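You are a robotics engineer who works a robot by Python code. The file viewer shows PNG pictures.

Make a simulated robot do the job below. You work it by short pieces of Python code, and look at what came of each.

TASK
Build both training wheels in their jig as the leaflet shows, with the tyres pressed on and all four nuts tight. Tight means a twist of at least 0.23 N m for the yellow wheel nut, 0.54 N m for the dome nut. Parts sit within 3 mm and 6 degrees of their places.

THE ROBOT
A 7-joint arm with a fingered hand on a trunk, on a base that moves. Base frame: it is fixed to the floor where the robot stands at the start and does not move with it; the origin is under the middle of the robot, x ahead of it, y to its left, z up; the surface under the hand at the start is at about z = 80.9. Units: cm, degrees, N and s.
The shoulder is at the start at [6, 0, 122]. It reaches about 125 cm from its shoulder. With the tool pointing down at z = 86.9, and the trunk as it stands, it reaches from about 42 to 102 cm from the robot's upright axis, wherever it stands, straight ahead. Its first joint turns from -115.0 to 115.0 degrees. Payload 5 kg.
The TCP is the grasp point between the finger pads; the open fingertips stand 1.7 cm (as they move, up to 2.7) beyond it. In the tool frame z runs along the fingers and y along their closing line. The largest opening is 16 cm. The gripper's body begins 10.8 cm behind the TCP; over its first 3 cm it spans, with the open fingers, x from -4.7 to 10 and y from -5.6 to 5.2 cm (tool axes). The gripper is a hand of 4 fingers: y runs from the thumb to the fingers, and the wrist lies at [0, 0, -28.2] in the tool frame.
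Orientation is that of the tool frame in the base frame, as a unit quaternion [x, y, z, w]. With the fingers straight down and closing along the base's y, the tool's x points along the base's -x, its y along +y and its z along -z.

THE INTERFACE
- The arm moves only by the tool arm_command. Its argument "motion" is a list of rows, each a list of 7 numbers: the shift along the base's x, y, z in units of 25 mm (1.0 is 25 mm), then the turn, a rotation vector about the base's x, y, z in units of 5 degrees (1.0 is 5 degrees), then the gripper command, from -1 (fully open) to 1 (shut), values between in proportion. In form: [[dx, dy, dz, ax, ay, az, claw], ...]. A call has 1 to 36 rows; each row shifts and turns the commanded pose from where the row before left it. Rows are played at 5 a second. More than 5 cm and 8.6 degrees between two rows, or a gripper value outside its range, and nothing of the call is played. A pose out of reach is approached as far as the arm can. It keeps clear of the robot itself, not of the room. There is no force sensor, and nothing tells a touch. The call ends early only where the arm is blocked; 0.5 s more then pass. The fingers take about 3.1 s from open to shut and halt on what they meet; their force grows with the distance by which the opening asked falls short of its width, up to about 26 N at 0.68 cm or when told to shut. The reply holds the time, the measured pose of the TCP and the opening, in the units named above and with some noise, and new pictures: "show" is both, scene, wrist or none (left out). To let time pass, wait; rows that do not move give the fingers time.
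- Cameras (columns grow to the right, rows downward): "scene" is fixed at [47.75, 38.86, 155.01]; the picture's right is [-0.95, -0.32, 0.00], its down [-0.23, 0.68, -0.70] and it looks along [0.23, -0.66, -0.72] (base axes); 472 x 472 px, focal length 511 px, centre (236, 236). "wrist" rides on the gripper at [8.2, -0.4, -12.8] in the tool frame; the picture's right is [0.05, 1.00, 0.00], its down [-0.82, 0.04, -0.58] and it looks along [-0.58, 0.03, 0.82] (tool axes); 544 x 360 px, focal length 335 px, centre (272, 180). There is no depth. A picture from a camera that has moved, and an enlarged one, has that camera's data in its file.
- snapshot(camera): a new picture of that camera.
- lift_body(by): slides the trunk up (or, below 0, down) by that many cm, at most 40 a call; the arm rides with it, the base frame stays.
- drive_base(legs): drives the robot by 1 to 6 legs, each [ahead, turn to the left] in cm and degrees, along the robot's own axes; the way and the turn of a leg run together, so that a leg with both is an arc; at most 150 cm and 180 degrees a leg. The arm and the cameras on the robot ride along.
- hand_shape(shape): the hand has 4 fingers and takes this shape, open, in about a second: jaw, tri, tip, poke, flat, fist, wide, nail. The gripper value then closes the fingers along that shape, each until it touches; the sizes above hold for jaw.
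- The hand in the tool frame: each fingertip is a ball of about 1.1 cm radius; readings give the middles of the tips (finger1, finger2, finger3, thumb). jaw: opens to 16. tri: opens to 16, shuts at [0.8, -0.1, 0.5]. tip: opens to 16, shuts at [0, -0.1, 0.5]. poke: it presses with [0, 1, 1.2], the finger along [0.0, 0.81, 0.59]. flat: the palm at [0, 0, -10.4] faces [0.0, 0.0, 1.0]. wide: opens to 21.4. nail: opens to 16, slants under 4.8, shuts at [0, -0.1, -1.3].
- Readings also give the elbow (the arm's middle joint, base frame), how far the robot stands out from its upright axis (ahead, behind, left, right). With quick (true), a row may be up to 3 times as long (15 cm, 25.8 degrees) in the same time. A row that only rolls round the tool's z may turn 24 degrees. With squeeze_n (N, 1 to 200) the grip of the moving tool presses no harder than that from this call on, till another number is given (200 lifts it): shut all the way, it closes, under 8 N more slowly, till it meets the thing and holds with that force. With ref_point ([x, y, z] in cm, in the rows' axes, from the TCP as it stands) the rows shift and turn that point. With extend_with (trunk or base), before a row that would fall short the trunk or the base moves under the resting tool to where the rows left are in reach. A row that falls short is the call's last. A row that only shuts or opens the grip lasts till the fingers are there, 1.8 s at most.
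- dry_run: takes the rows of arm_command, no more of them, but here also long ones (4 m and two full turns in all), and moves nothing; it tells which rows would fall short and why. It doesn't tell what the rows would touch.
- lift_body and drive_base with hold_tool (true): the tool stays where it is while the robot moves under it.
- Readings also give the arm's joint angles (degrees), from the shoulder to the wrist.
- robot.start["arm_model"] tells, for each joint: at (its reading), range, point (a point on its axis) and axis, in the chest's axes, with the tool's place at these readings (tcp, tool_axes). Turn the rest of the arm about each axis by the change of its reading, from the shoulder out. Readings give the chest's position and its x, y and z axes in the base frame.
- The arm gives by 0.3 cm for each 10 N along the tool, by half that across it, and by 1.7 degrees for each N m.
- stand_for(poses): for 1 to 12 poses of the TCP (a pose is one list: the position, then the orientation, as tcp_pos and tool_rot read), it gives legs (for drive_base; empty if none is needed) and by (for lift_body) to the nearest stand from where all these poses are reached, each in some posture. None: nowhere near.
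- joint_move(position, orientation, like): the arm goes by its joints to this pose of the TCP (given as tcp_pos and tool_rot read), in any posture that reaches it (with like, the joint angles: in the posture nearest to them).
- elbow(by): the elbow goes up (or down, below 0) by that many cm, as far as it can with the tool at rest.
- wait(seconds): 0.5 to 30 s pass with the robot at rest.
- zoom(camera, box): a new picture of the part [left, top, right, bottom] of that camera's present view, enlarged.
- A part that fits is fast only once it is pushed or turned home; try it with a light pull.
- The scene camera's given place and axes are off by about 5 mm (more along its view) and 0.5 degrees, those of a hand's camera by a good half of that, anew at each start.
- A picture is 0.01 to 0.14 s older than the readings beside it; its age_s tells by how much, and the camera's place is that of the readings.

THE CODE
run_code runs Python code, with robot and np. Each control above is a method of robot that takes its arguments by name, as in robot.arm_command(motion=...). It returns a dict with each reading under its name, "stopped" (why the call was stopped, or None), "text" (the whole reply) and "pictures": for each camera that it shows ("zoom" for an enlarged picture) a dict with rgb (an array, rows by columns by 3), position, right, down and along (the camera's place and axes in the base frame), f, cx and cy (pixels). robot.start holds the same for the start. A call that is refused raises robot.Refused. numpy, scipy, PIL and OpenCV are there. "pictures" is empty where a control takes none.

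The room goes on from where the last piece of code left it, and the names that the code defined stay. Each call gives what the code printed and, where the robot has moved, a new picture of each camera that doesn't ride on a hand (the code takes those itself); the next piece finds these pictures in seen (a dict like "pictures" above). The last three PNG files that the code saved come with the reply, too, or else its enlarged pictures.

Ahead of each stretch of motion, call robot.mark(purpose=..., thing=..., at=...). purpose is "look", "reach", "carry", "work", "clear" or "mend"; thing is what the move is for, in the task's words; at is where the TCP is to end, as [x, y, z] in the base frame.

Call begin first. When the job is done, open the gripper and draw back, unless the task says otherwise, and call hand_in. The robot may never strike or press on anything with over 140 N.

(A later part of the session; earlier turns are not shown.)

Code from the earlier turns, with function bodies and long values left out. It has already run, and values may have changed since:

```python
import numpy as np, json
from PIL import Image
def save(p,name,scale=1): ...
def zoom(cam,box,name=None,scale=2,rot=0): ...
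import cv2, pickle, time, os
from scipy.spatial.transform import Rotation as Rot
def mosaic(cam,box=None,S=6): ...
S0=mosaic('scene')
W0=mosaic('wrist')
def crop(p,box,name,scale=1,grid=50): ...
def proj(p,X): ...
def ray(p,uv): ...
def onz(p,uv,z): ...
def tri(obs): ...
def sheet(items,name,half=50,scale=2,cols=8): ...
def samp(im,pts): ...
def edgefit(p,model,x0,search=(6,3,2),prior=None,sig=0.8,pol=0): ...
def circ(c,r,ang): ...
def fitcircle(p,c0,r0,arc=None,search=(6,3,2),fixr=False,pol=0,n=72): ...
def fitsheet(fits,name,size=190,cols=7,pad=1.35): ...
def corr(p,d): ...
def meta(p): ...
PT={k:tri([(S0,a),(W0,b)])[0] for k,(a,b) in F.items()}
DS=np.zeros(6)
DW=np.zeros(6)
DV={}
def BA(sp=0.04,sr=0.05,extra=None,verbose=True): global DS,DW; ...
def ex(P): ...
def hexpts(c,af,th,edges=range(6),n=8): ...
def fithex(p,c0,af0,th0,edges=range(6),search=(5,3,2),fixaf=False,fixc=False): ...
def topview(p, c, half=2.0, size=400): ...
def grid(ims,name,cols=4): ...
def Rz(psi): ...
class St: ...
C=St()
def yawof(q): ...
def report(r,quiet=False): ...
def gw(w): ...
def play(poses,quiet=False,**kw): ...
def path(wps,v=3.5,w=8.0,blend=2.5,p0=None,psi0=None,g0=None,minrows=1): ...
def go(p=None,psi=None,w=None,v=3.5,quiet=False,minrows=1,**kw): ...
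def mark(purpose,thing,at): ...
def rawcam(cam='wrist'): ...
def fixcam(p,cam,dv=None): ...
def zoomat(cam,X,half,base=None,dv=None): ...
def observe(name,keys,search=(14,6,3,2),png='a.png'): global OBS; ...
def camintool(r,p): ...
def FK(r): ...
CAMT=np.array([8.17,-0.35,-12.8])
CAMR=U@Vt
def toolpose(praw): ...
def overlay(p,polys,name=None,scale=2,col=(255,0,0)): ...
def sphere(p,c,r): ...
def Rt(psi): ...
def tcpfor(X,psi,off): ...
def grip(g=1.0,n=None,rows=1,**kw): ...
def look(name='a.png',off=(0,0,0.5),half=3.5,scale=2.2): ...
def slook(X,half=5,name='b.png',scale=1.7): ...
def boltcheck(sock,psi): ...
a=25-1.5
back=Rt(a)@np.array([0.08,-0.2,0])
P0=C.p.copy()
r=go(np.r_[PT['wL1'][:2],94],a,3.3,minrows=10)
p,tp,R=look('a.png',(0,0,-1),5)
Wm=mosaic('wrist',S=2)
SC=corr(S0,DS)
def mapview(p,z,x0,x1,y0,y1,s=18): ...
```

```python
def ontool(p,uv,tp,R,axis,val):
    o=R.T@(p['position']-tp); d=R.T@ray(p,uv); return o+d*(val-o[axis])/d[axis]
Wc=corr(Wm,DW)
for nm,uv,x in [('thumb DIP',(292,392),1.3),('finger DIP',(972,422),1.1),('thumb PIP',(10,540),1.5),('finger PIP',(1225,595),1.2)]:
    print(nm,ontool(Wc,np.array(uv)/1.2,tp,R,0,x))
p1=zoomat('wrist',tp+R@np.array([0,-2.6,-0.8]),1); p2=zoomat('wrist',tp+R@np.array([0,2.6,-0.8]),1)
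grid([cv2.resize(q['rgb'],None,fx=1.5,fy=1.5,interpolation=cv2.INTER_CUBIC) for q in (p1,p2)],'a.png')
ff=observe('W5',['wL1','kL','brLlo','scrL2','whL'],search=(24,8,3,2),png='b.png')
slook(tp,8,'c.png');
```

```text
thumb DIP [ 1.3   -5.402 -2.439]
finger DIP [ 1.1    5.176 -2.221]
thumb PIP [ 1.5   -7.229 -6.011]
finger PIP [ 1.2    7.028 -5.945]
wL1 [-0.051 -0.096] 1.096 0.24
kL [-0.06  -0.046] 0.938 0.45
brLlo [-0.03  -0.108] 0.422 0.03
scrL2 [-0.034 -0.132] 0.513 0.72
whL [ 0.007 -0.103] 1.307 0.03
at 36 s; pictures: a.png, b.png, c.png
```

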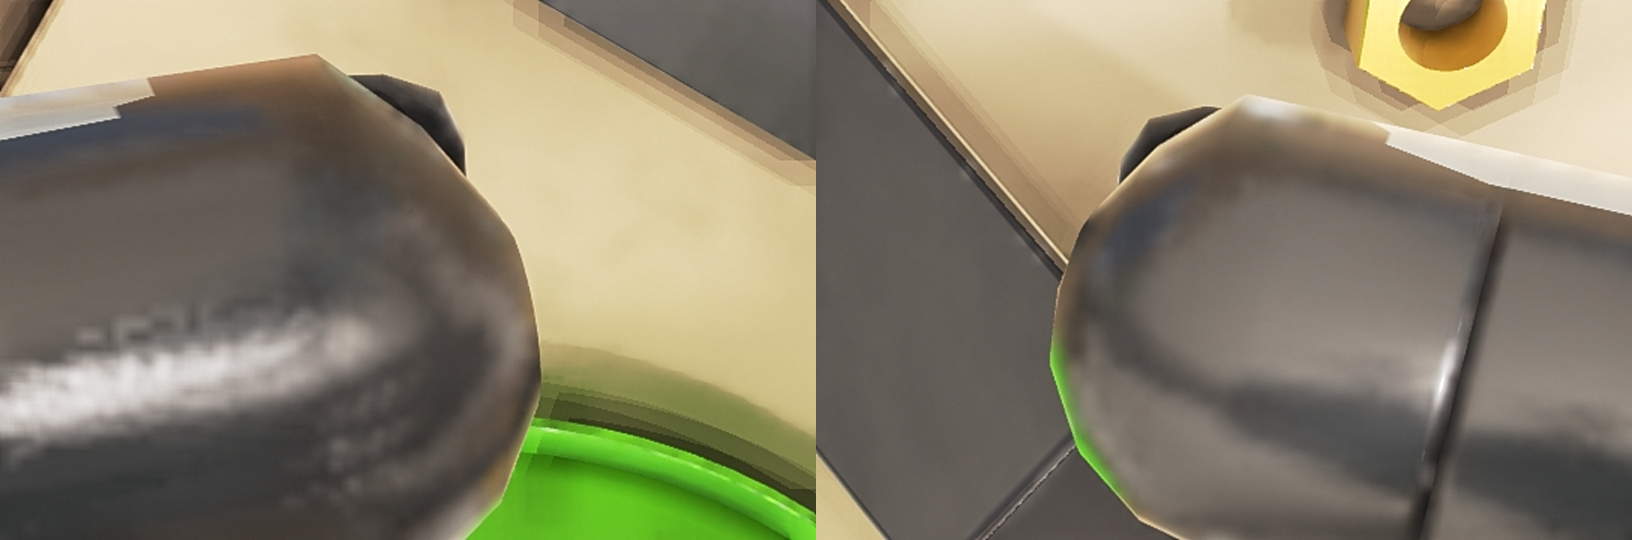

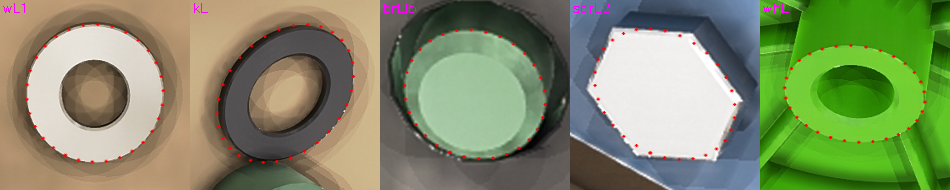

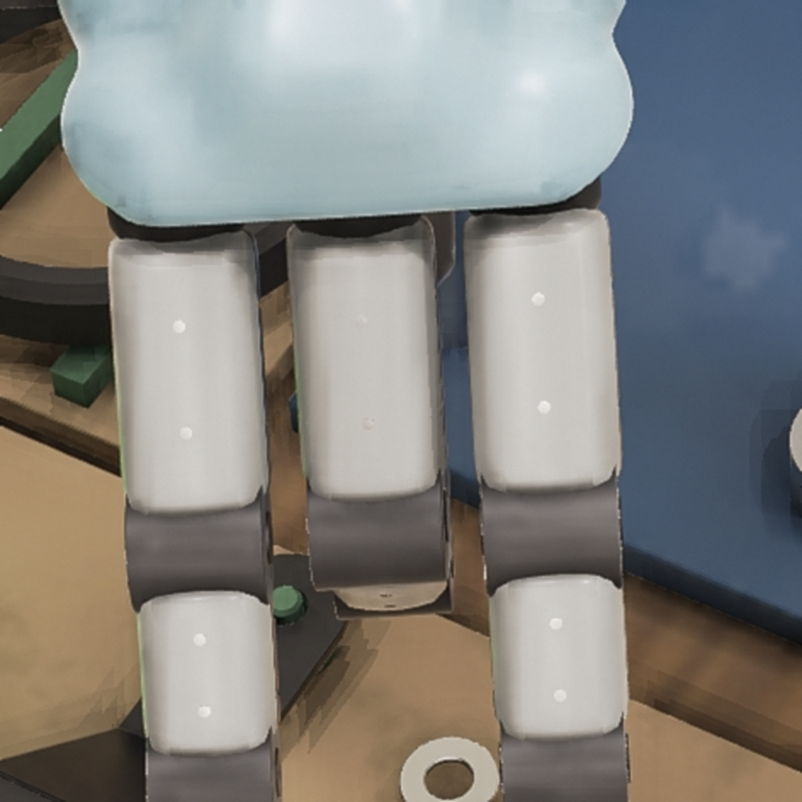

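```python
sd=BA(sp=0.06,sr=0.06,extra=ex)
T=tcpfor(np.r_[PT['wL1'][:2],81.7],3,[0,-0.1,0])
r=play(path([(T+[0,0,5],3,gw(2.6)),(T,3,None)],v=2.5)); print(r['fingertips'])
p,tp,R=look('a.png',(0,0,0),2.5); f=fitcircle(p,PT['wL1'],1.09,search=(16,5,2),arc=[(110,260)]); print(R.T@(f['c']-tp),f['r'],tp)
slook(tp+[0,5,0],8,'b.png');
```

```text
cost 8.113202762975776 DS [-0.006  0.113 -0.712  0.262  0.527 -0.188] DW [ 0.006  0.042  0.109 -0.013  0.098  0.176] 
 sd [0.182 0.207 0.219 0.079 0.104 0.118 0.146 0.159 0.224 0.108 0.095 0.1  ]
S rms 0.24 None []
W0 rms 0.15 [-0.012 -0.008  0.018 -0.009  0.019 -0.029] []
W1 rms 0.2 [ 0.014  0.015 -0.011  0.011 -0.001  0.025] []
W2 rms 0.17 [-0.015  0.008 -0.007 -0.009  0.003  0.006] []
W4 rms 0.22 [-0.019 -0.026 -0.064  0.02  -0.03   0.033] []
W5 rms 0.21 [ 0.032  0.014  0.068 -0.014  0.019 -0.02 ] []
t=37.5 cmd=[71.079 -4.733 81.7  ] psi=3.0 err=[-0.159 -0.047 -0.08 ] dpsi=0.09 tilt=[-0.23 -0.12] w=2.71 j=[13.9, 52.1, 12.6, 103.6, -22.9, 26.7, -78.4] 
[[2.97, 12.53, -1.55], [0.04, 2.46, -1.26], [-2.99, 12.5, -1.46], [0.0, -2.6, -1.45]]
[ 0.003 -0.088  0.7  ] 1.0993532017742742 [71.119 -4.754 81.814]
at 37 s; pictures: scene, a.png, b.png
```

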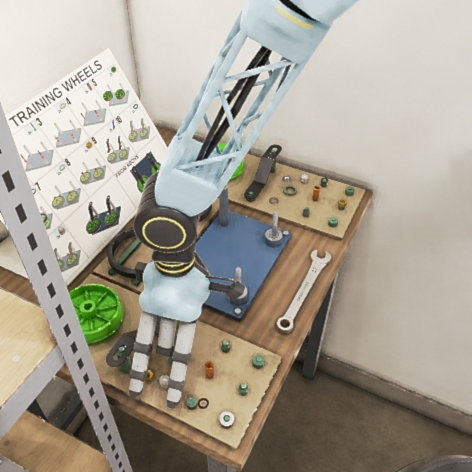

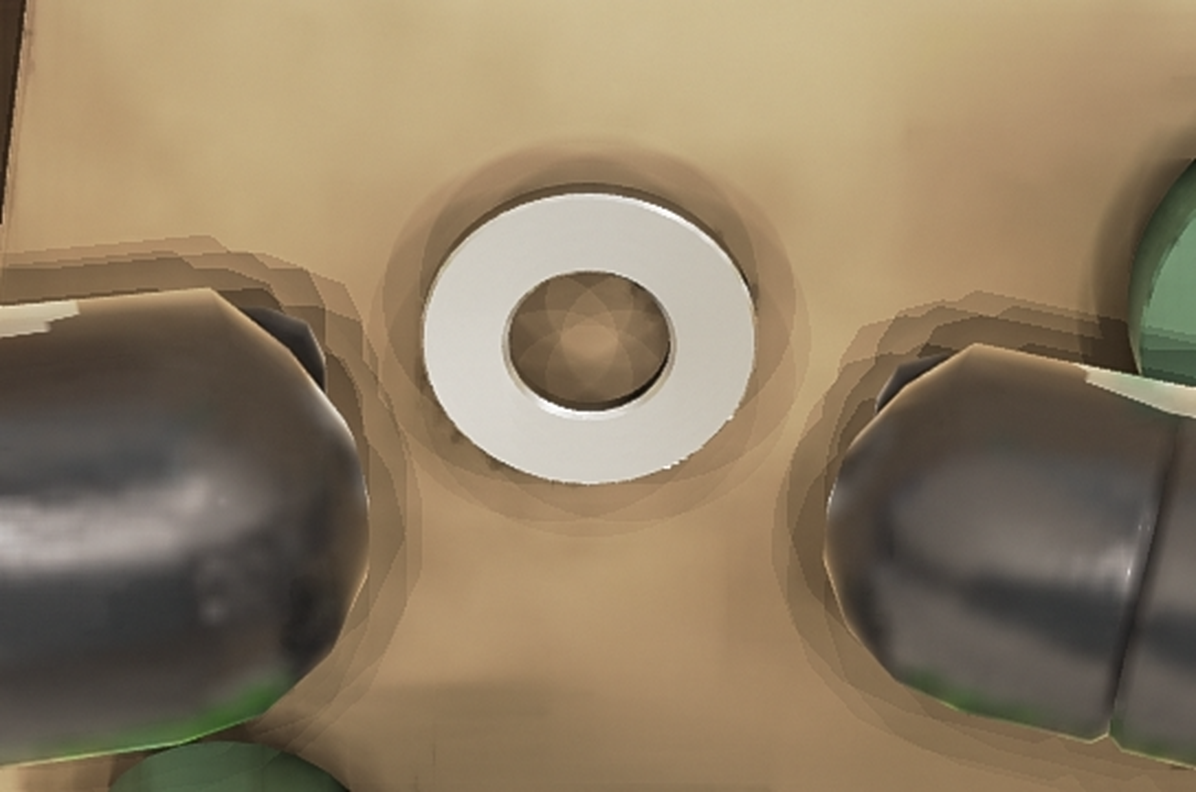

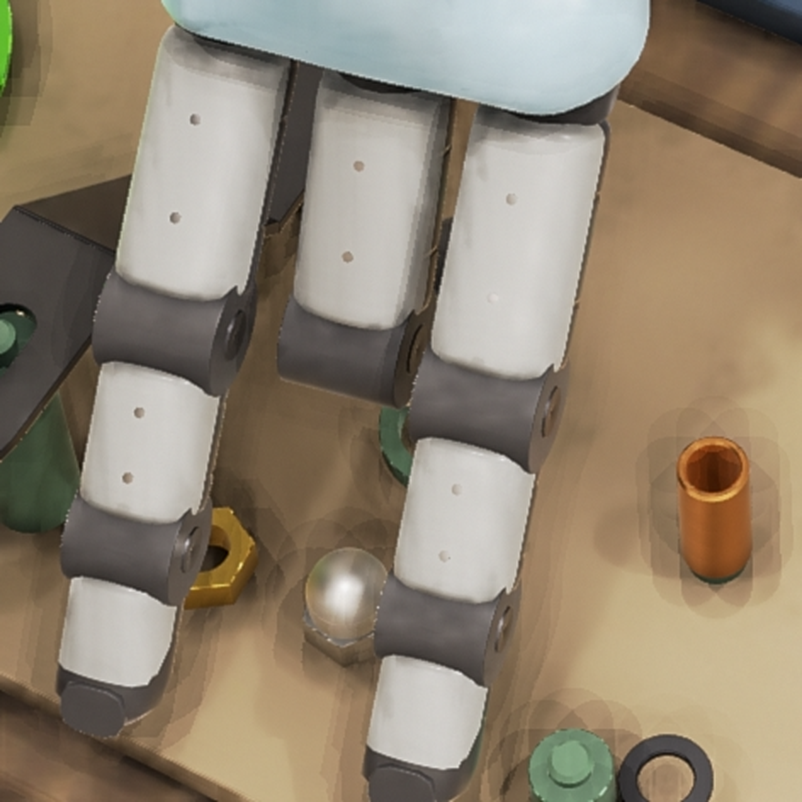

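```python
T=C.p.copy()
r=play([(T+[0,0,-.5],3,C.g),(T+[0,0,-.8],3,C.g)]); print(r['fingertips'])
p,tp,R=look('a.png',(0,0,0),2.5); f=fitcircle(p,PT['wL1'],1.09,search=(16,5,2),arc=[(110,260)]); print(R.T@(f['c']-tp),f['r'],tp)
```

```text
t=38.3 cmd=[71.079 -4.733 80.9  ] psi=3.0 err=[-0.099 -0.027  0.1  ] dpsi=0.09 tilt=[-0.23 -0.12] w=2.71 j=[13.6, 52.8, 12.4, 103.4, -23.1, 26.2, -78.3] 
[[2.97, 12.53, -1.55], [0.04, 2.46, -1.26], [-2.99, 12.5, -1.46], [0.0, -2.6, -1.45]]
[ 0.171 -0.128 -0.23 ] 1.0643577594674045 [71.129 -4.776 80.883]
at 38 s; pictures: scene, a.png
```

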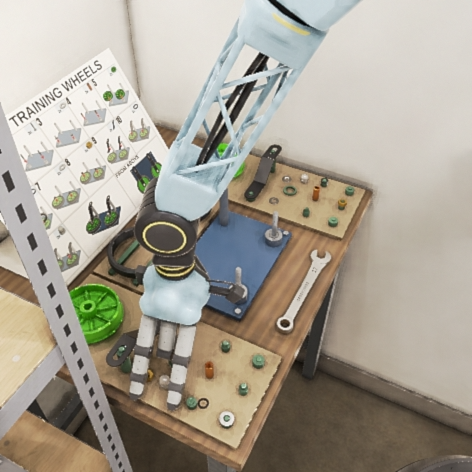

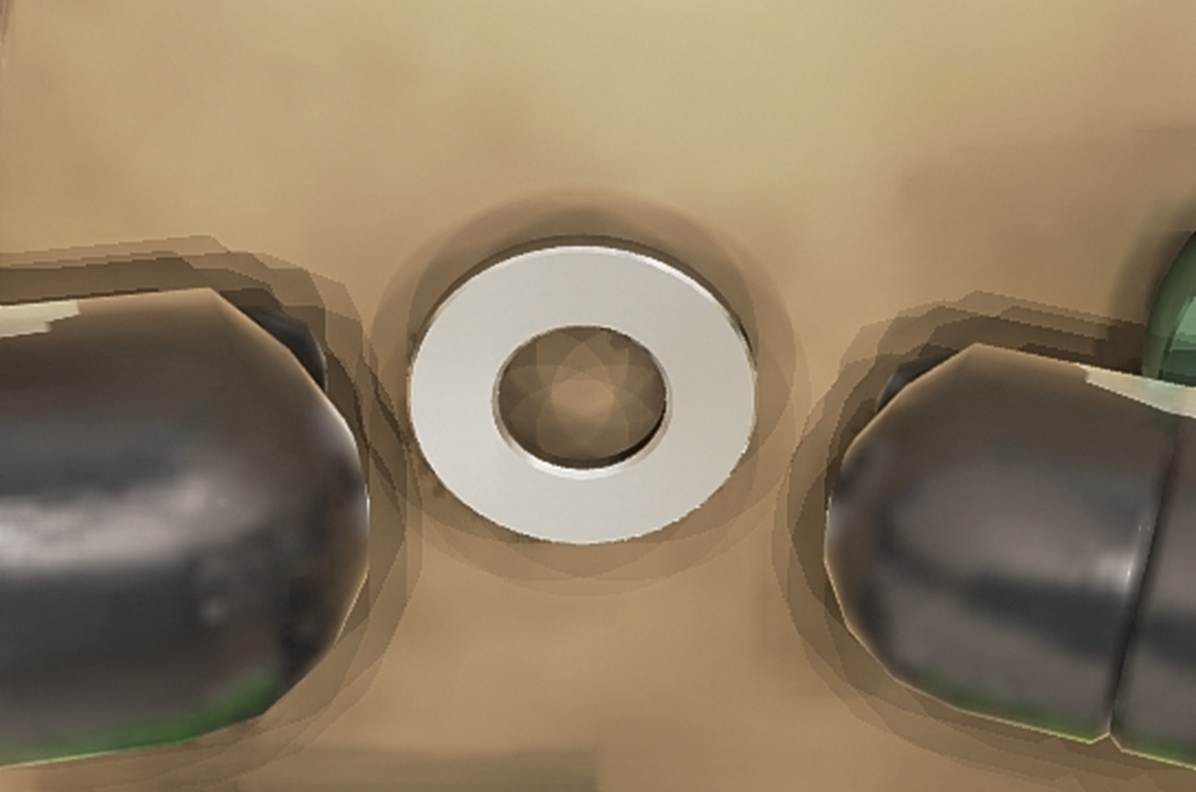

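```python
def toolpic(p):
    q=dict(p); q.update(position=CAMT.copy(),right=CAMR[:,0],down=CAMR[:,1],along=CAMR[:,2]); return corr(q,DW)
def tzoom(c,half=1.6):
    base=rawcam(); tp,R=toolpose(base); return toolpic(zoomat('wrist',tp+R@np.array(c,float),half,base))
def arcs(arc,n=90):
    return np.radians(np.linspace(0,360,n,endpoint=False) if arc is None else np.concatenate([np.linspace(a,b,max(6,int(n*(b-a)/360))) for a,b in arc]))
def fit3(p,c0,rings,search=(12,5,2.5),tilt=False,t0=(0,0),pol=0):
    """rings: list of (r,dz,arc). tool frame, angle 0 = +x (toward the camera)"""
    def model(x):
        Rm=Rot.from_rotvec(np.radians([x[3],x[4],0])).as_matrix() if tilt else Rot.from_rotvec(np.radians([t0[0],t0[1],0])).as_matrix()
        A=np.vstack([circ([0,0,dz],r,arcs(arc)) for r,dz,arc in rings]); B=np.vstack([circ([0,0,dz],r,arcs(arc)+.01) for r,dz,arc in rings])
        return A@Rm.T+x[:3],B@Rm.T+x[:3]
    x0=list(c0)+(list(t0) if tilt else [])
    x,rms,e=edgefit(p,model,x0,search,prior=lambda x:(x-np.array(x0))*np.array([1,1,1,.02,.02][:len(x)]),pol=pol)
    return dict(c=x[:3],tilt=x[3:],rms=rms,uv=proj(p,x[:3])[0],poly=proj(p,model(x)[0]),p=p)
pt=toolpic(p)
f1=fit3(pt,[0,-.12,.05],[(1.1,0,[(80,280)])]); print(f1['c'],f1['rms'])
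f2=fit3(pt,[0,-.12,.05],[(1.1,0,None)],tilt=True); print(f2['c'],f2['tilt'],f2['rms'])
f3=fitcircle(pt,f1['c'],.55); print(f3['c'],f3['r'])
fitsheet([('a',f1),('b',f2),('c',f3)],'a.png',500,pad=1.1)
```

```text
[-0.075 -0.126  0.085] 0.044590177012231176
[-0.015 -0.126  0.022] [-0.06  -1.128] 0.2030743122007133
[-0.041 -0.128  0.085] 0.5398672232464187
at 38 s; pictures: a.png
```

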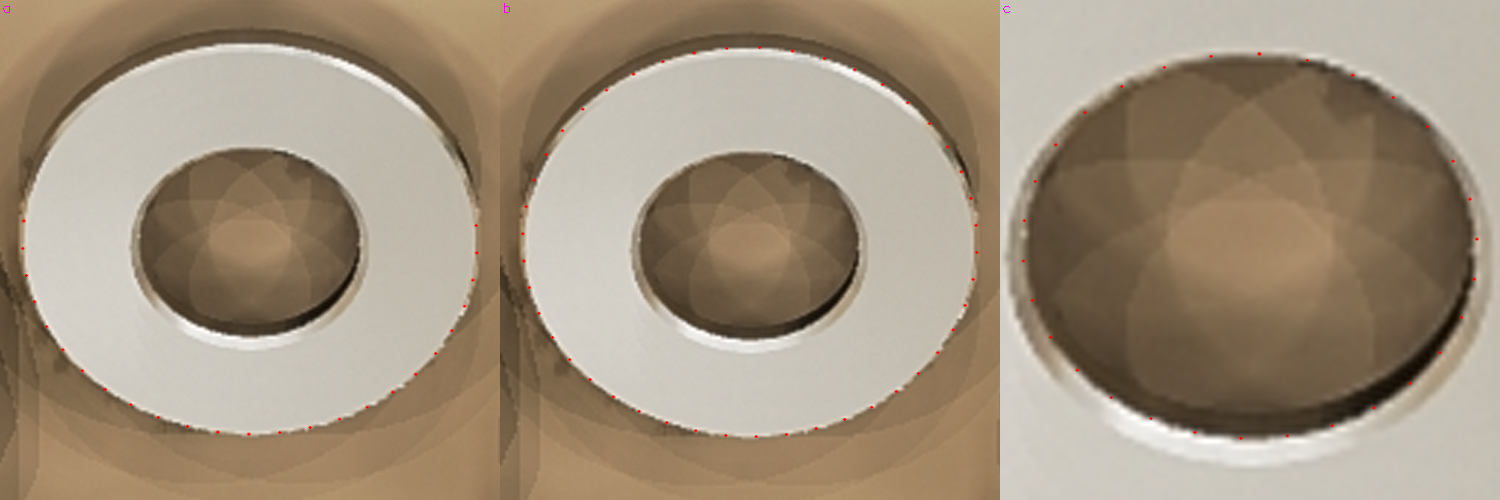

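```python
T=C.p+[0,0,-.27]
r=play([(T,3,C.g)]); print(r['fingertips'])
pt=tzoom([0,0,0],2.0); f1=fit3(pt,[0,-.12,-.1],[(1.1,0,[(80,280)])]); print(f1['c'],f1['rms']); save(pt,'b.png',1.6)
r=grip(1.0,5)
pt=tzoom([0,0,0],2.0); save(pt,'a.png',2.2)
slook(tp+[0,5,0],8,'c.png',1.3);
```

```text
t=38.7 cmd=[71.079 -4.733 80.63 ] psi=3.0 err=[-0.009 -0.087  0.27 ] dpsi=0.09 tilt=[-0.11 -0.12] w=2.71 j=[13.7, 53.0, 12.4, 103.3, -23.1, 26.1, -78.3] 
[[2.97, 12.53, -1.55], [-0.06, 2.31, -1.19], [-2.99, 12.5, -1.46], [0.0, -2.6, -1.45]]
[-0.055 -0.116 -0.019] 0.14734282907985619
t=40.2 cmd=[71.079 -4.733 80.63 ] psi=3.0 err=[-0.099  0.053  0.33 ] dpsi=-0.02 tilt=[ 0.58 -0.1 ] w=1.32 j=[14.4, 53.0, 13.1, 103.2, -22.8, 26.3, -78.8] 
  tips [[2.94, 11.52, -0.71], [-0.05, 1.62, -1.18], [-2.98, 11.58, -0.66], [0.03, -2.11, -1.41]]
at 40 s; pictures: scene, b.png, a.png, c.png
```

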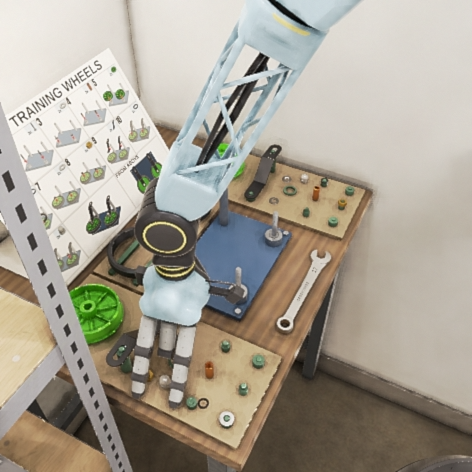

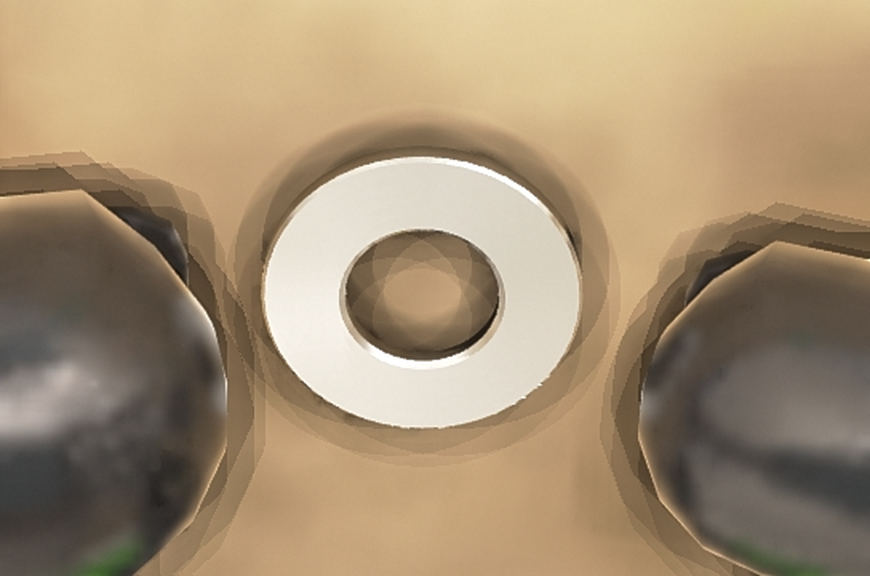

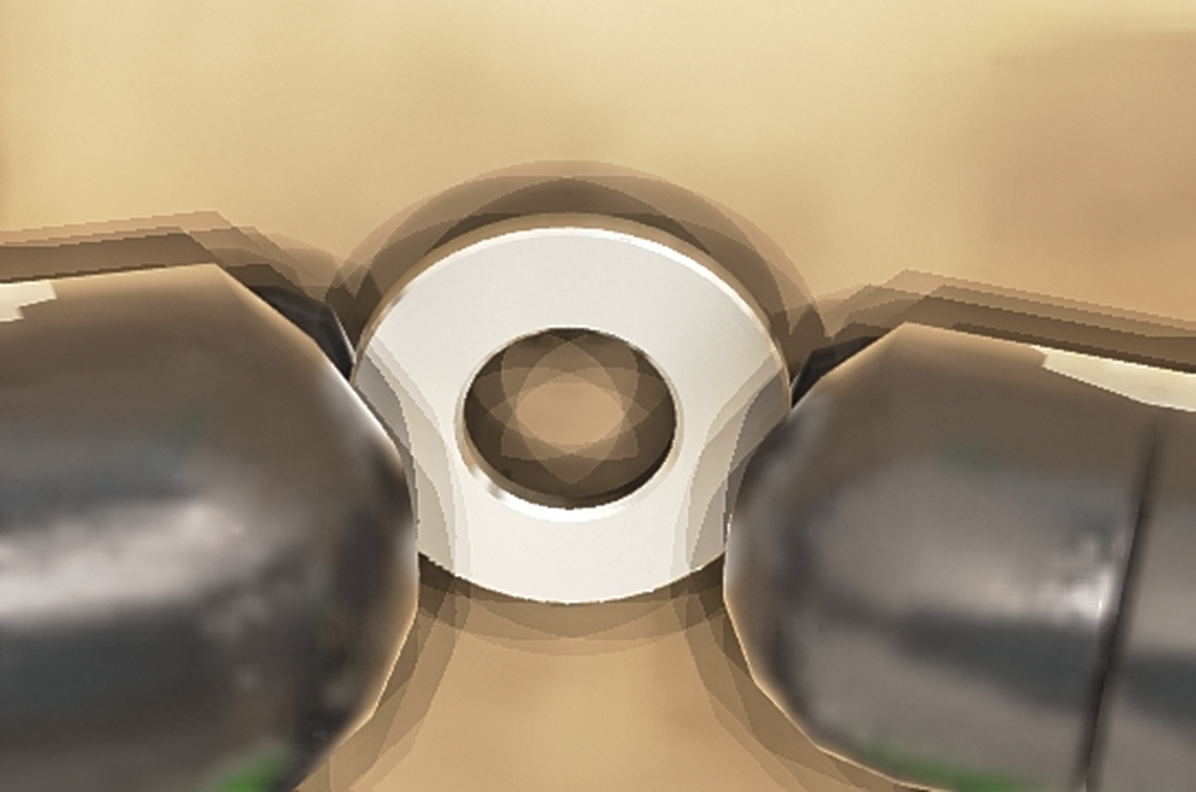

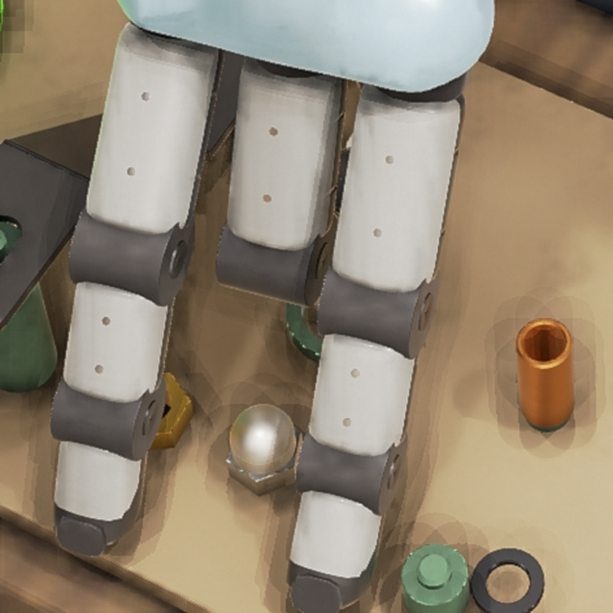

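```python
mark('carry','flat washer onto the left bolt',np.r_[PT['sockL'][:2],83.5])
T=C.p.copy()
r=play([(T+[0,0,.6],3,1),(T+[0,0,1.4],3,1),(T+[0,0,2.2],3,1),(T+[0,0,3.0],3,1)]); print(r['fingertips'])
pt=tzoom([0,0,0],2.0); save(pt,'a.png',2.2)
```

```text
t=41.4 cmd=[71.079 -4.733 83.63 ] psi=3.0 err=[-0.149 -0.137  0.27 ] dpsi=0.21 tilt=[-0.23 -0.12] w=1.31 j=[14.4, 50.2, 13.4, 104.2, -22.6, 28.1, -78.7] 
[[3.04, 10.47, 0.04], [-0.05, 1.62, -1.18], [-3.05, 10.0, 0.17], [0.03, -2.11, -1.41]]
at 41 s; pictures: scene, a.png
```

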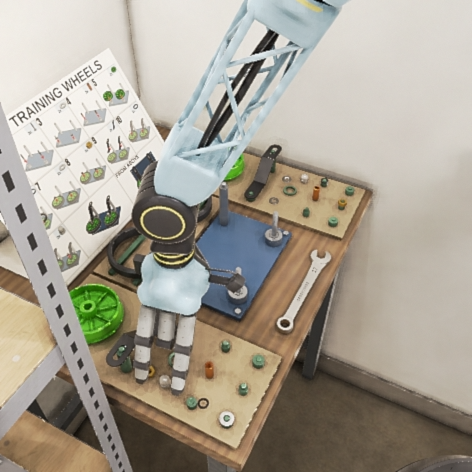

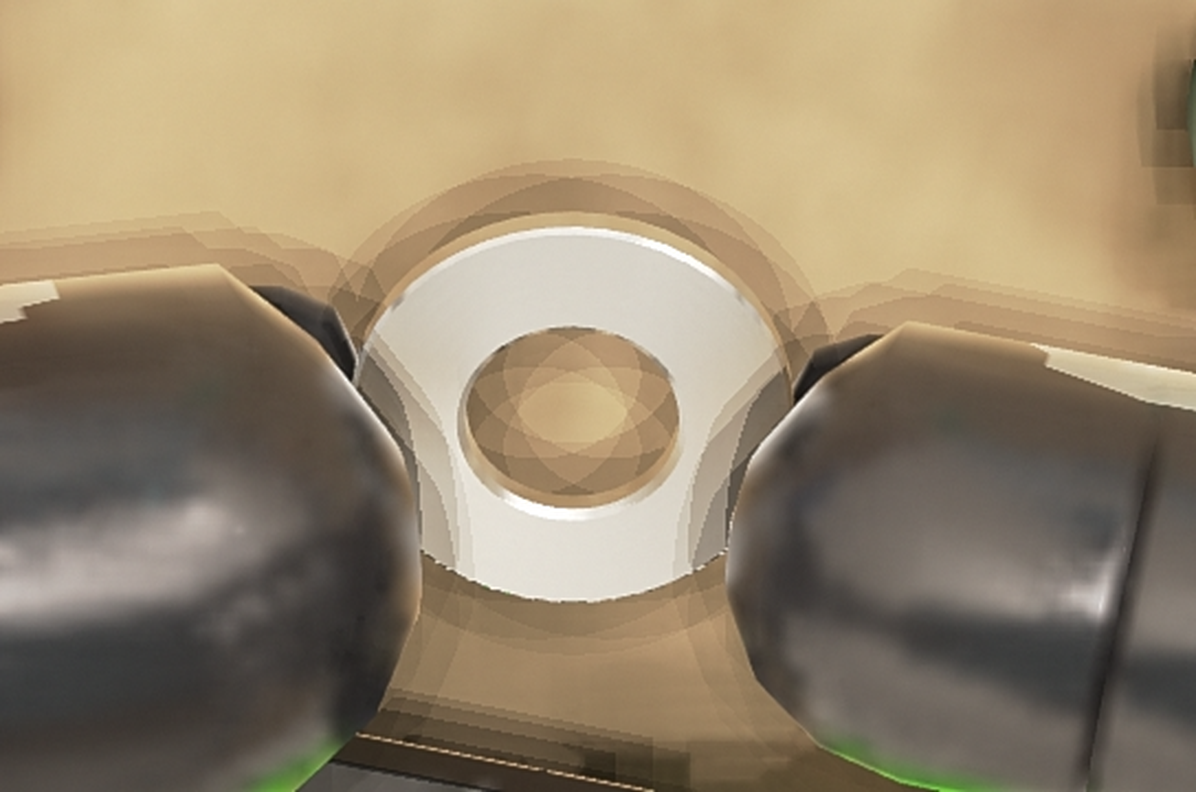

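```python
fw_=fit3(pt,[0,-.2,0],[(1.1,0,[(140,220),(-60,60)]),(0.57,0,[(120,240)])],tilt=True); print(fw_['c'],fw_['tilt'],fw_['rms'])
fw2=fit3(pt,[0,-.2,0],[(1.1,0,[(140,220)]),(1.1,0.02,[(-60,60)]),(1.1,0.18,[(-35,35)])]); print(fw2['c'],fw2['rms'])
fitsheet([('a',fw_),('b',fw2)],'b.png',500,pad=1.1)
ZT=PT['sockL'][2]+6.0
T=tcpfor(np.r_[PT['sockL'][:2],ZT+0.8],8,fw2['c']); P0=C.p.copy()
r=play(path([(np.r_[P0[:2],T[2]+1.2],None,None),(T+[0,0,1.2],8,None),(T,8,None)],v=2.5,blend=3),squeeze_n=5)
pt=tzoom([0,0,0.3],2.0); save(pt,'a.png',2.2)
```

```text
[ 0.105 -0.161 -0.359] [0.047 0.374] 0.20946001466825398
[ 0.03  -0.159 -0.251] 0.24102853967087337
t=43.8 cmd=[ 64.963 -15.275  89.584] psi=8.0 err=[-0.043 -0.245 -0.024] dpsi=0.02 tilt=[-0.14  0.33] w=1.31 j=[27.7, 42.4, 16.4, 111.7, -23.1, 29.3, -93.0]
at 44 s; pictures: scene, b.png, a.png
```

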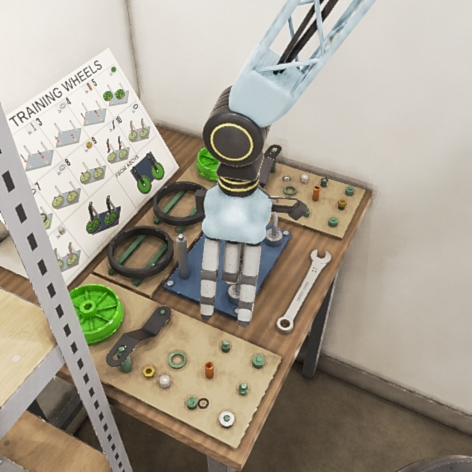

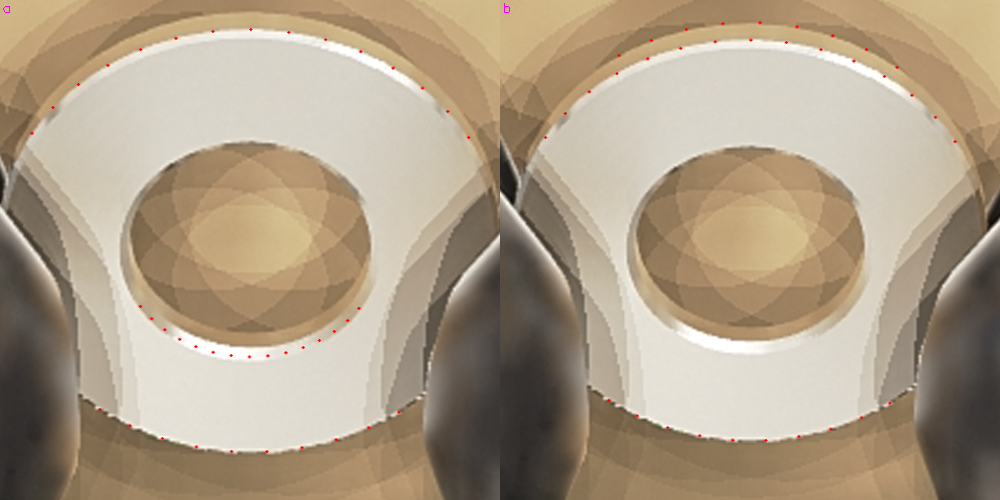

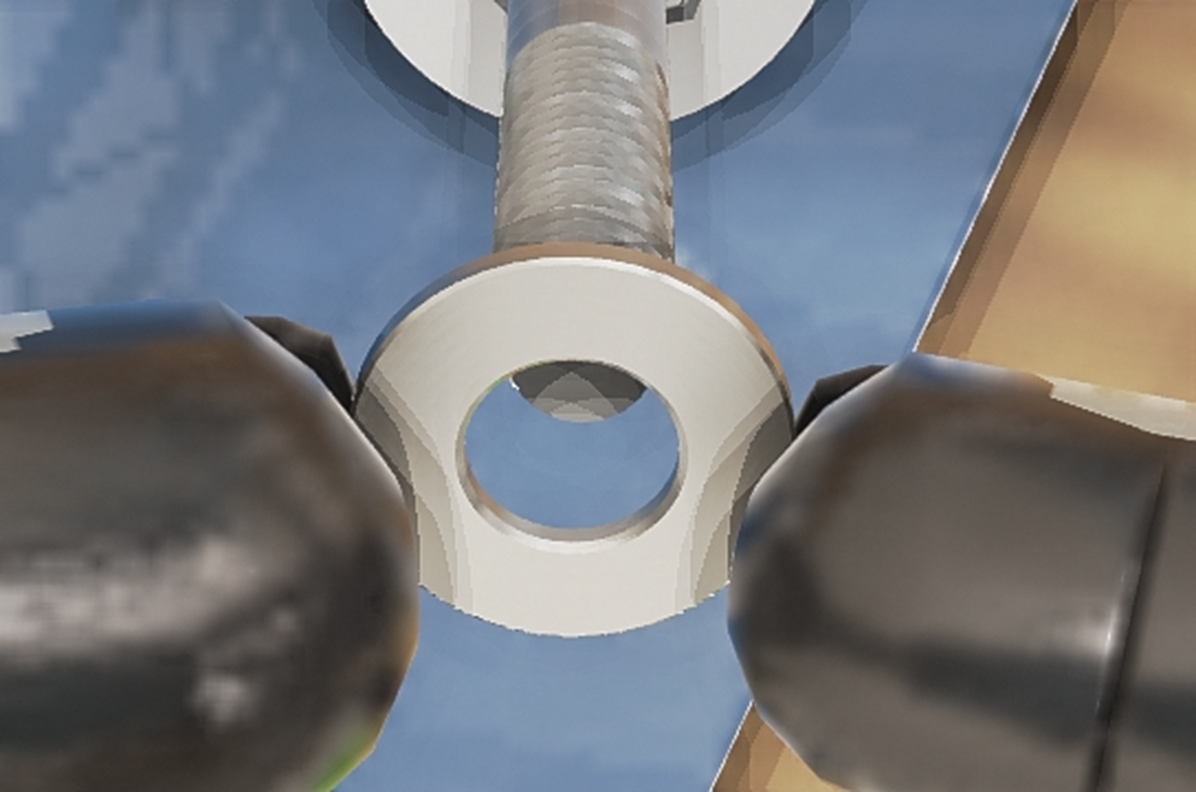

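```python
def washer_fit(pt,c0=(0,-.16,-.2),ro=1.1,ri=0.54,th=0.2):
    return fit3(pt,c0,[(ro,0.015,[(140,220)]),(ro,th-0.02,[(-50,50)]),(ri,0.025,[(-70,70)]),(ri,th-.02,[(120,240)])],search=(8,3,2))
fw2=washer_fit(pt,fw2['c']); print('washer',fw2['c'],fw2['rms'])
base=rawcam(); tp,R=toolpose(base)
ps_=tzoom(R.T@(PT['sockL']-tp),2.2); fs_=fit3(ps_,R.T@(PT['sockL']-tp),[(1.708,0,[(-160,160)])],search=(20,6,2)); print('sock',fs_['c'],fs_['rms'],R.T@(PT['sockL']-tp))
up=R.T@[0,0,1]; cb=fs_['c']+6.0*up; print('bolt top pred',cb)
fb=fitcircle(pt,cb,0.38,arc=[(125,235)],search=(10,4,2),fixr=True); print('bolt top',fb['c'],fb['rms'])
fitsheet([('a',fw2),('b',fs_),('c',fb)],'b.png',450,pad=1.1)
```

```text
washer [-0.24  -0.154  0.101] 0.5590277213906959
sock [ 0.015 -0.12   6.654] 0.032544480237151674 [-0.024 -0.023  6.731]
bolt top pred [ 0.047 -0.126  0.655]
bolt top [ 0.033 -0.119  0.655] 0.06152757808676053
at 44 s; pictures: b.png
```

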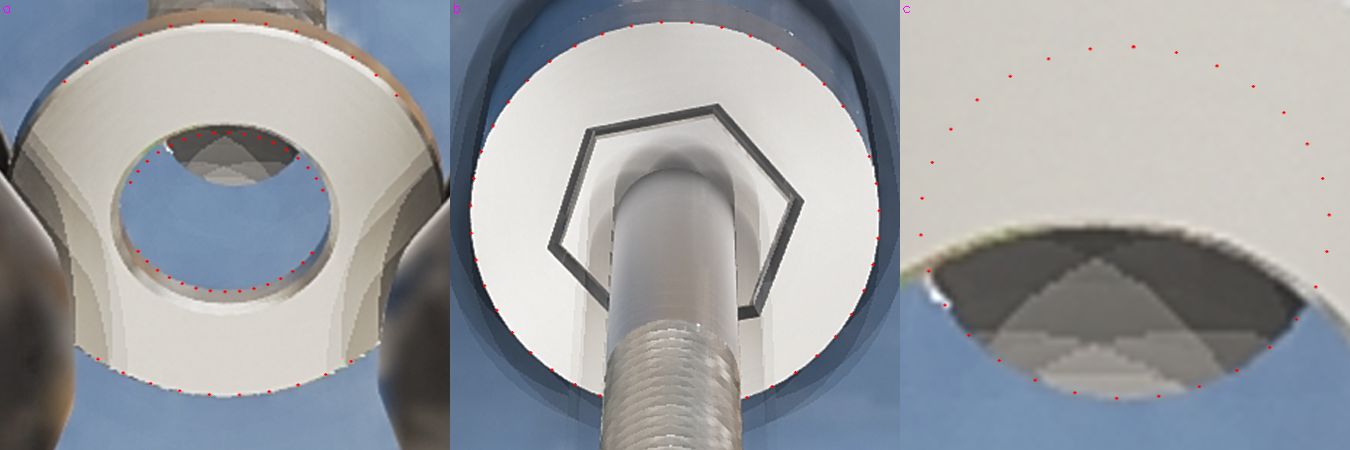

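```python
def washer_free(pt,c0,ro=1.1,ri=0.555,th=0.2,free=True,tilt0=(0,0),search=(3,2,1.5),ch=0.025):
    def model(x):
        rings=[(ro,ch,[(140,220)]),(ro,ch,[(-55,55)]),(ro,x[4]-ch,[(-45,45)]),(x[3],ch,[(-70,70)]),(x[3],x[4]-ch,[(120,240)])]
        Rm=Rot.from_rotvec(np.radians([x[5],x[6],0])).as_matrix()
        return np.vstack([circ([0,0,dz],r,arcs(arc)) for r,dz,arc in rings])@Rm.T+x[:3],np.vstack([circ([0,0,dz],r,arcs(arc)+.01) for r,dz,arc in rings])@Rm.T+x[:3]
    x0=np.r_[c0,ri,th,tilt0]; wt=np.array([1,1,1,1,1,.05,.05]) if free else np.array([1,1,1,500,500,.05,.05])
    x,rms,e=edgefit(pt,model,x0,search,prior=lambda x:(x-x0)*wt)
    return dict(c=x[:3],x=x,rms=rms,uv=proj(pt,x[:3])[0],poly=proj(pt,model(x)[0]),p=pt)
fw2=washer_free(pt,[0.03,-.159,-.25]); print(fw2['x'],fw2['rms'])
fitsheet([('a',fw2)],'b.png',900,pad=1.1)
```

```text
[ 0.078 -0.162 -0.345  0.543  0.201  0.014  0.03 ] 0.09536729829191576
at 44 s; pictures: b.png
```

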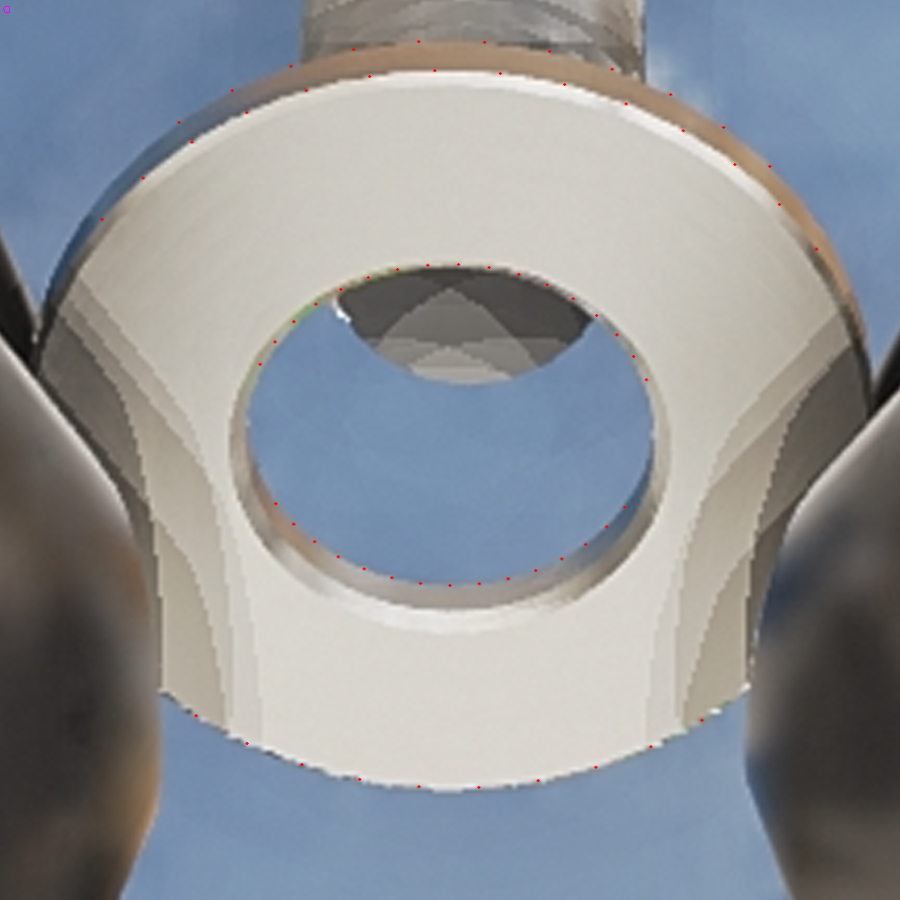

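```python
T=C.p+Rt(8)@np.array([0,0.04,0])
r=play([(T+[0,0,-z],8,1) for z in (.35,.6,.8,1.0,1.25,1.5)])
pt=tzoom([0,0,0],2.0); save(pt,'a.png',2.2); print(r['fingertips'])
```

```text
t=45.3 cmd=[ 64.957 -15.236  88.084] psi=8.0 err=[-0.097 -0.074  0.026] dpsi=0.02 tilt=[-0.14  0.33] w=1.31 j=[27.0, 43.8, 15.7, 111.5, -23.7, 28.0, -92.4] 
[[3.04, 10.47, 0.04], [-0.05, 1.62, -1.18], [-3.05, 10.0, 0.17], [0.03, -2.11, -1.41]]
at 45 s; pictures: scene, a.png
```

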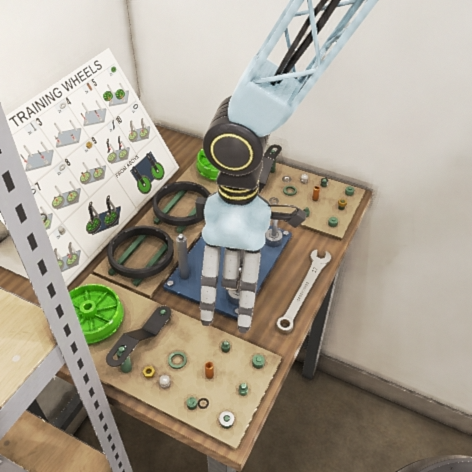

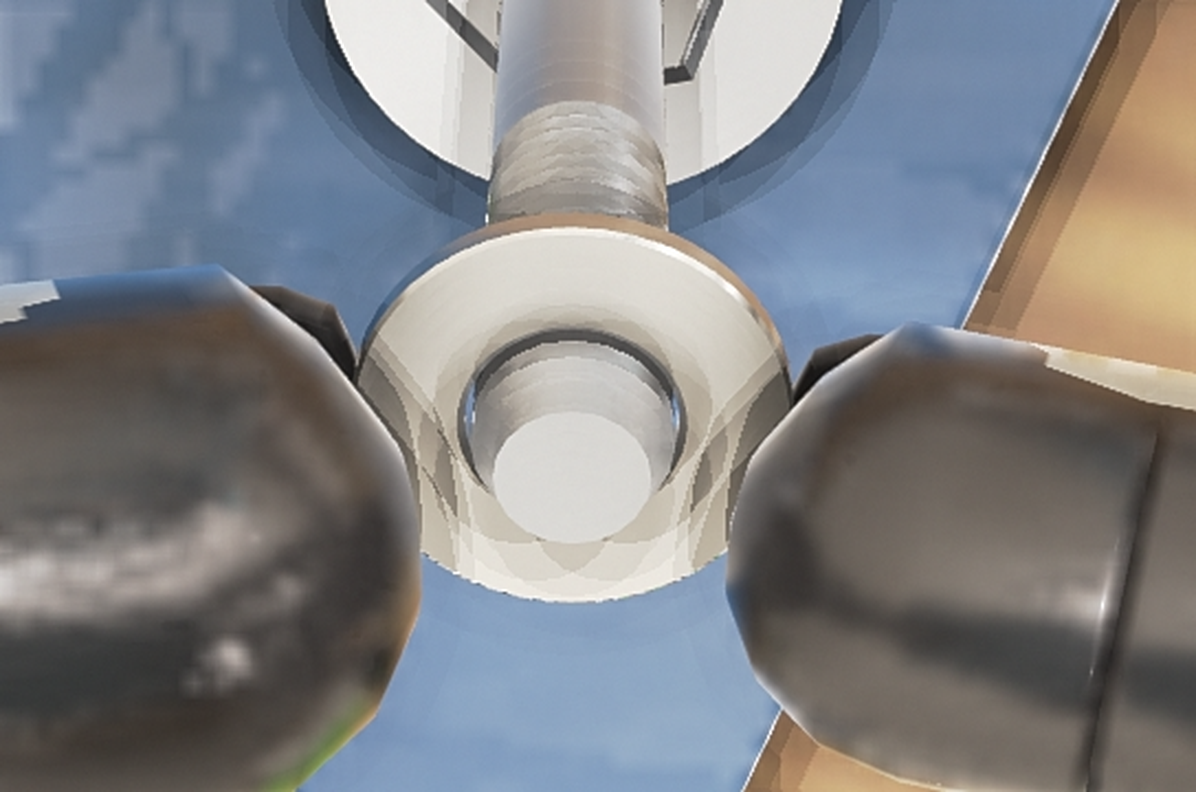

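```python
T=np.r_[C.p[:2],83.5]
r=go(T,v=1.2)
pt=tzoom([0,0,-1],2.5); save(pt,'b.png',1.5)
mark('clear','flat washer on the left bolt',T+[0,0,9])
r=grip(gw(2.6))
pt=tzoom([0,0,-1],2.5); save(pt,'a.png',1.5)
SC=corr(S0,DS); WC=corr(corr(W0,DV['W0']),DW)
print('plate corners',tri([(SC,(1438,1911)),(WC,(2257,377))]),tri([(SC,(1750,1394)),(WC,(1222,168))]))
print(fitcircle(WC,np.r_[PT['postR'][:2],91.3],0.9,search=(15,5,2))['r'])
```

```text
t=46.8 cmd=[ 64.957 -15.236  83.5  ] psi=8.0 err=[-0.057 -0.284 -0.08 ] dpsi=0.02 tilt=[-0.14  0.33] w=1.27 j=[25.3, 48.3, 13.5, 110.5, -25.3, 24.4, -90.9] 
t=48.2 cmd=[ 64.957 -15.236  83.5  ] psi=8.0 err=[-0.037 -0.284 -0.05 ] dpsi=0.02 tilt=[-0.14  0.33] w=2.58 j=[25.3, 48.2, 13.5, 110.5, -25.3, 24.3, -90.9] 
  tips [[2.93, 12.31, -1.38], [0.0, 2.33, -1.23], [-2.99, 12.41, -1.43], [0.0, -2.59, -1.36]]
plate corners (array([ 63.131, -11.201,  81.045]), [np.float64(0.0649439254678028), np.float64(0.06494392546781948)]) (array([ 59.722, -34.839,  81.321]), [np.float64(0.04156732195308654), np.float64(0.04156732195310969)])
0.8956779612207314
at 48 s; pictures: scene, b.png, a.png
```

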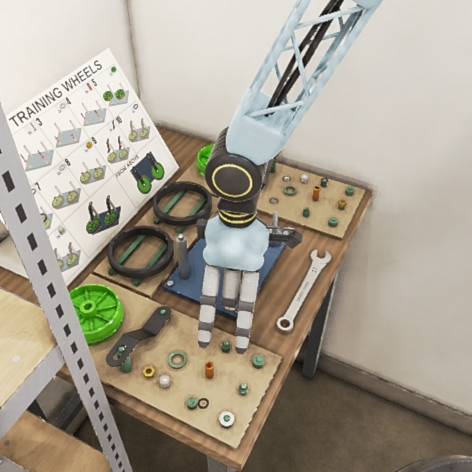

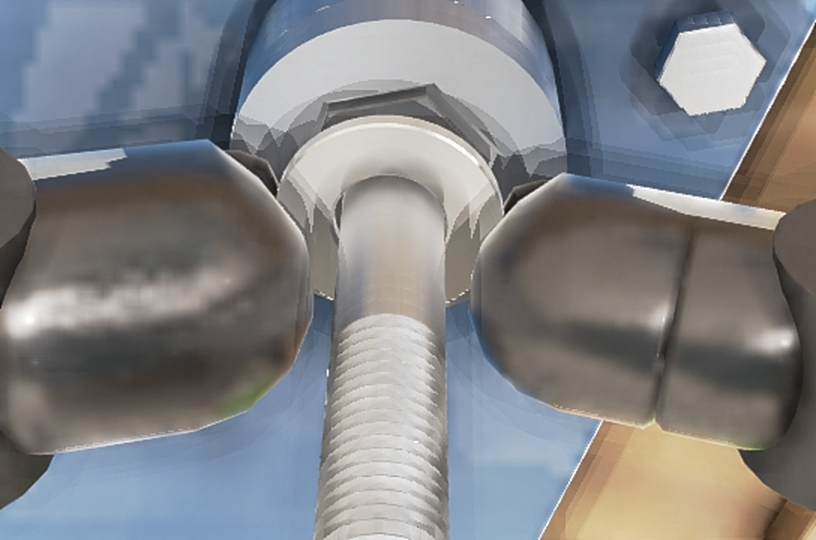

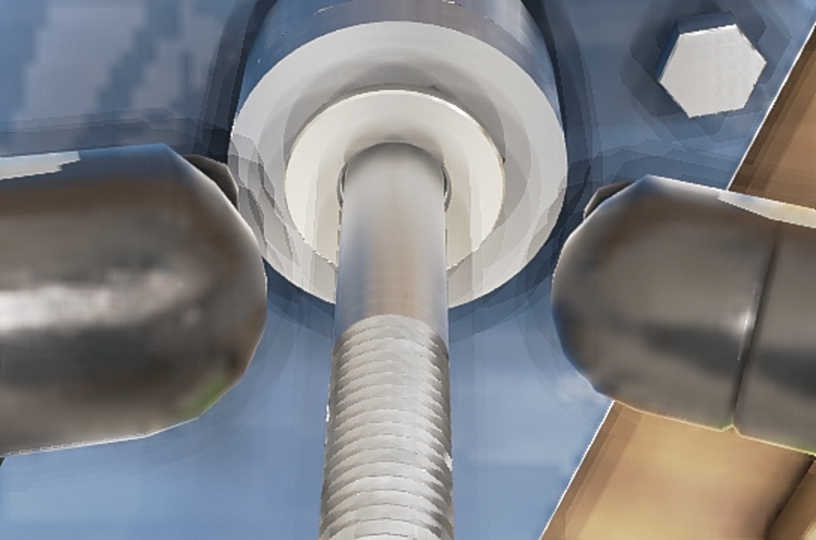

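```python
a=-13.3
T=tcpfor(np.r_[PT['wR1'][:2],81.6],a,[0,-0.1,0]); P0=C.p.copy()
mark('reach','flat washer for the right axle',np.r_[T[:2],80.7])
r=play(path([(np.r_[P0[:2],93.5],None,None),(np.r_[T[:2],93.5],a,None),(T,a,None)],v=3,blend=3)); print(r['fingertips'])
def flatfit(name,ro=1.1,png='a.png',zt=None):
    base=rawcam(); tp,R=toolpose(base); c0=R.T@(PT[name]-tp)
    pt=tzoom(c0,2.2); f=fitcircle(pt,c0,ro,arc=[(100,260),(-60,60)],search=(22,8),fixr=True); f=fit3(pt,f['c'],[(ro,0.02,[(100,260),(-50,50)])],search=(3,2,2))
    overlay(pt,[ontool_pts(f,ro)],png,2); print('in tool',f['c'],'pred',c0,f['rms']); return f,c0
def ontool_pts(f,r): return circ(f['c'],r,arcs(None,60))
f,c0=flatfit('wR1'); slook(PT['sockR']+[4,0,0],7,'b.png');
```

```text
t=52.2 cmd=[ 65.911 -43.258  81.6  ] psi=-13.3 err=[-0.121 -0.172 -0.02 ] dpsi=0.09 tilt=[0.24 0.09] w=2.58 j=[44.9, 58.2, 13.2, 88.2, -19.0, 36.0, -99.1] 
[[2.95, 12.46, -1.5], [0.0, 2.33, -1.23], [-3.06, 12.52, -1.46], [0.0, -2.59, -1.36]]
in tool [ 0.033 -0.038  0.561] pred [0.043 0.069 0.589] 0.01958096211688043
at 52 s; pictures: scene, a.png, b.png
```

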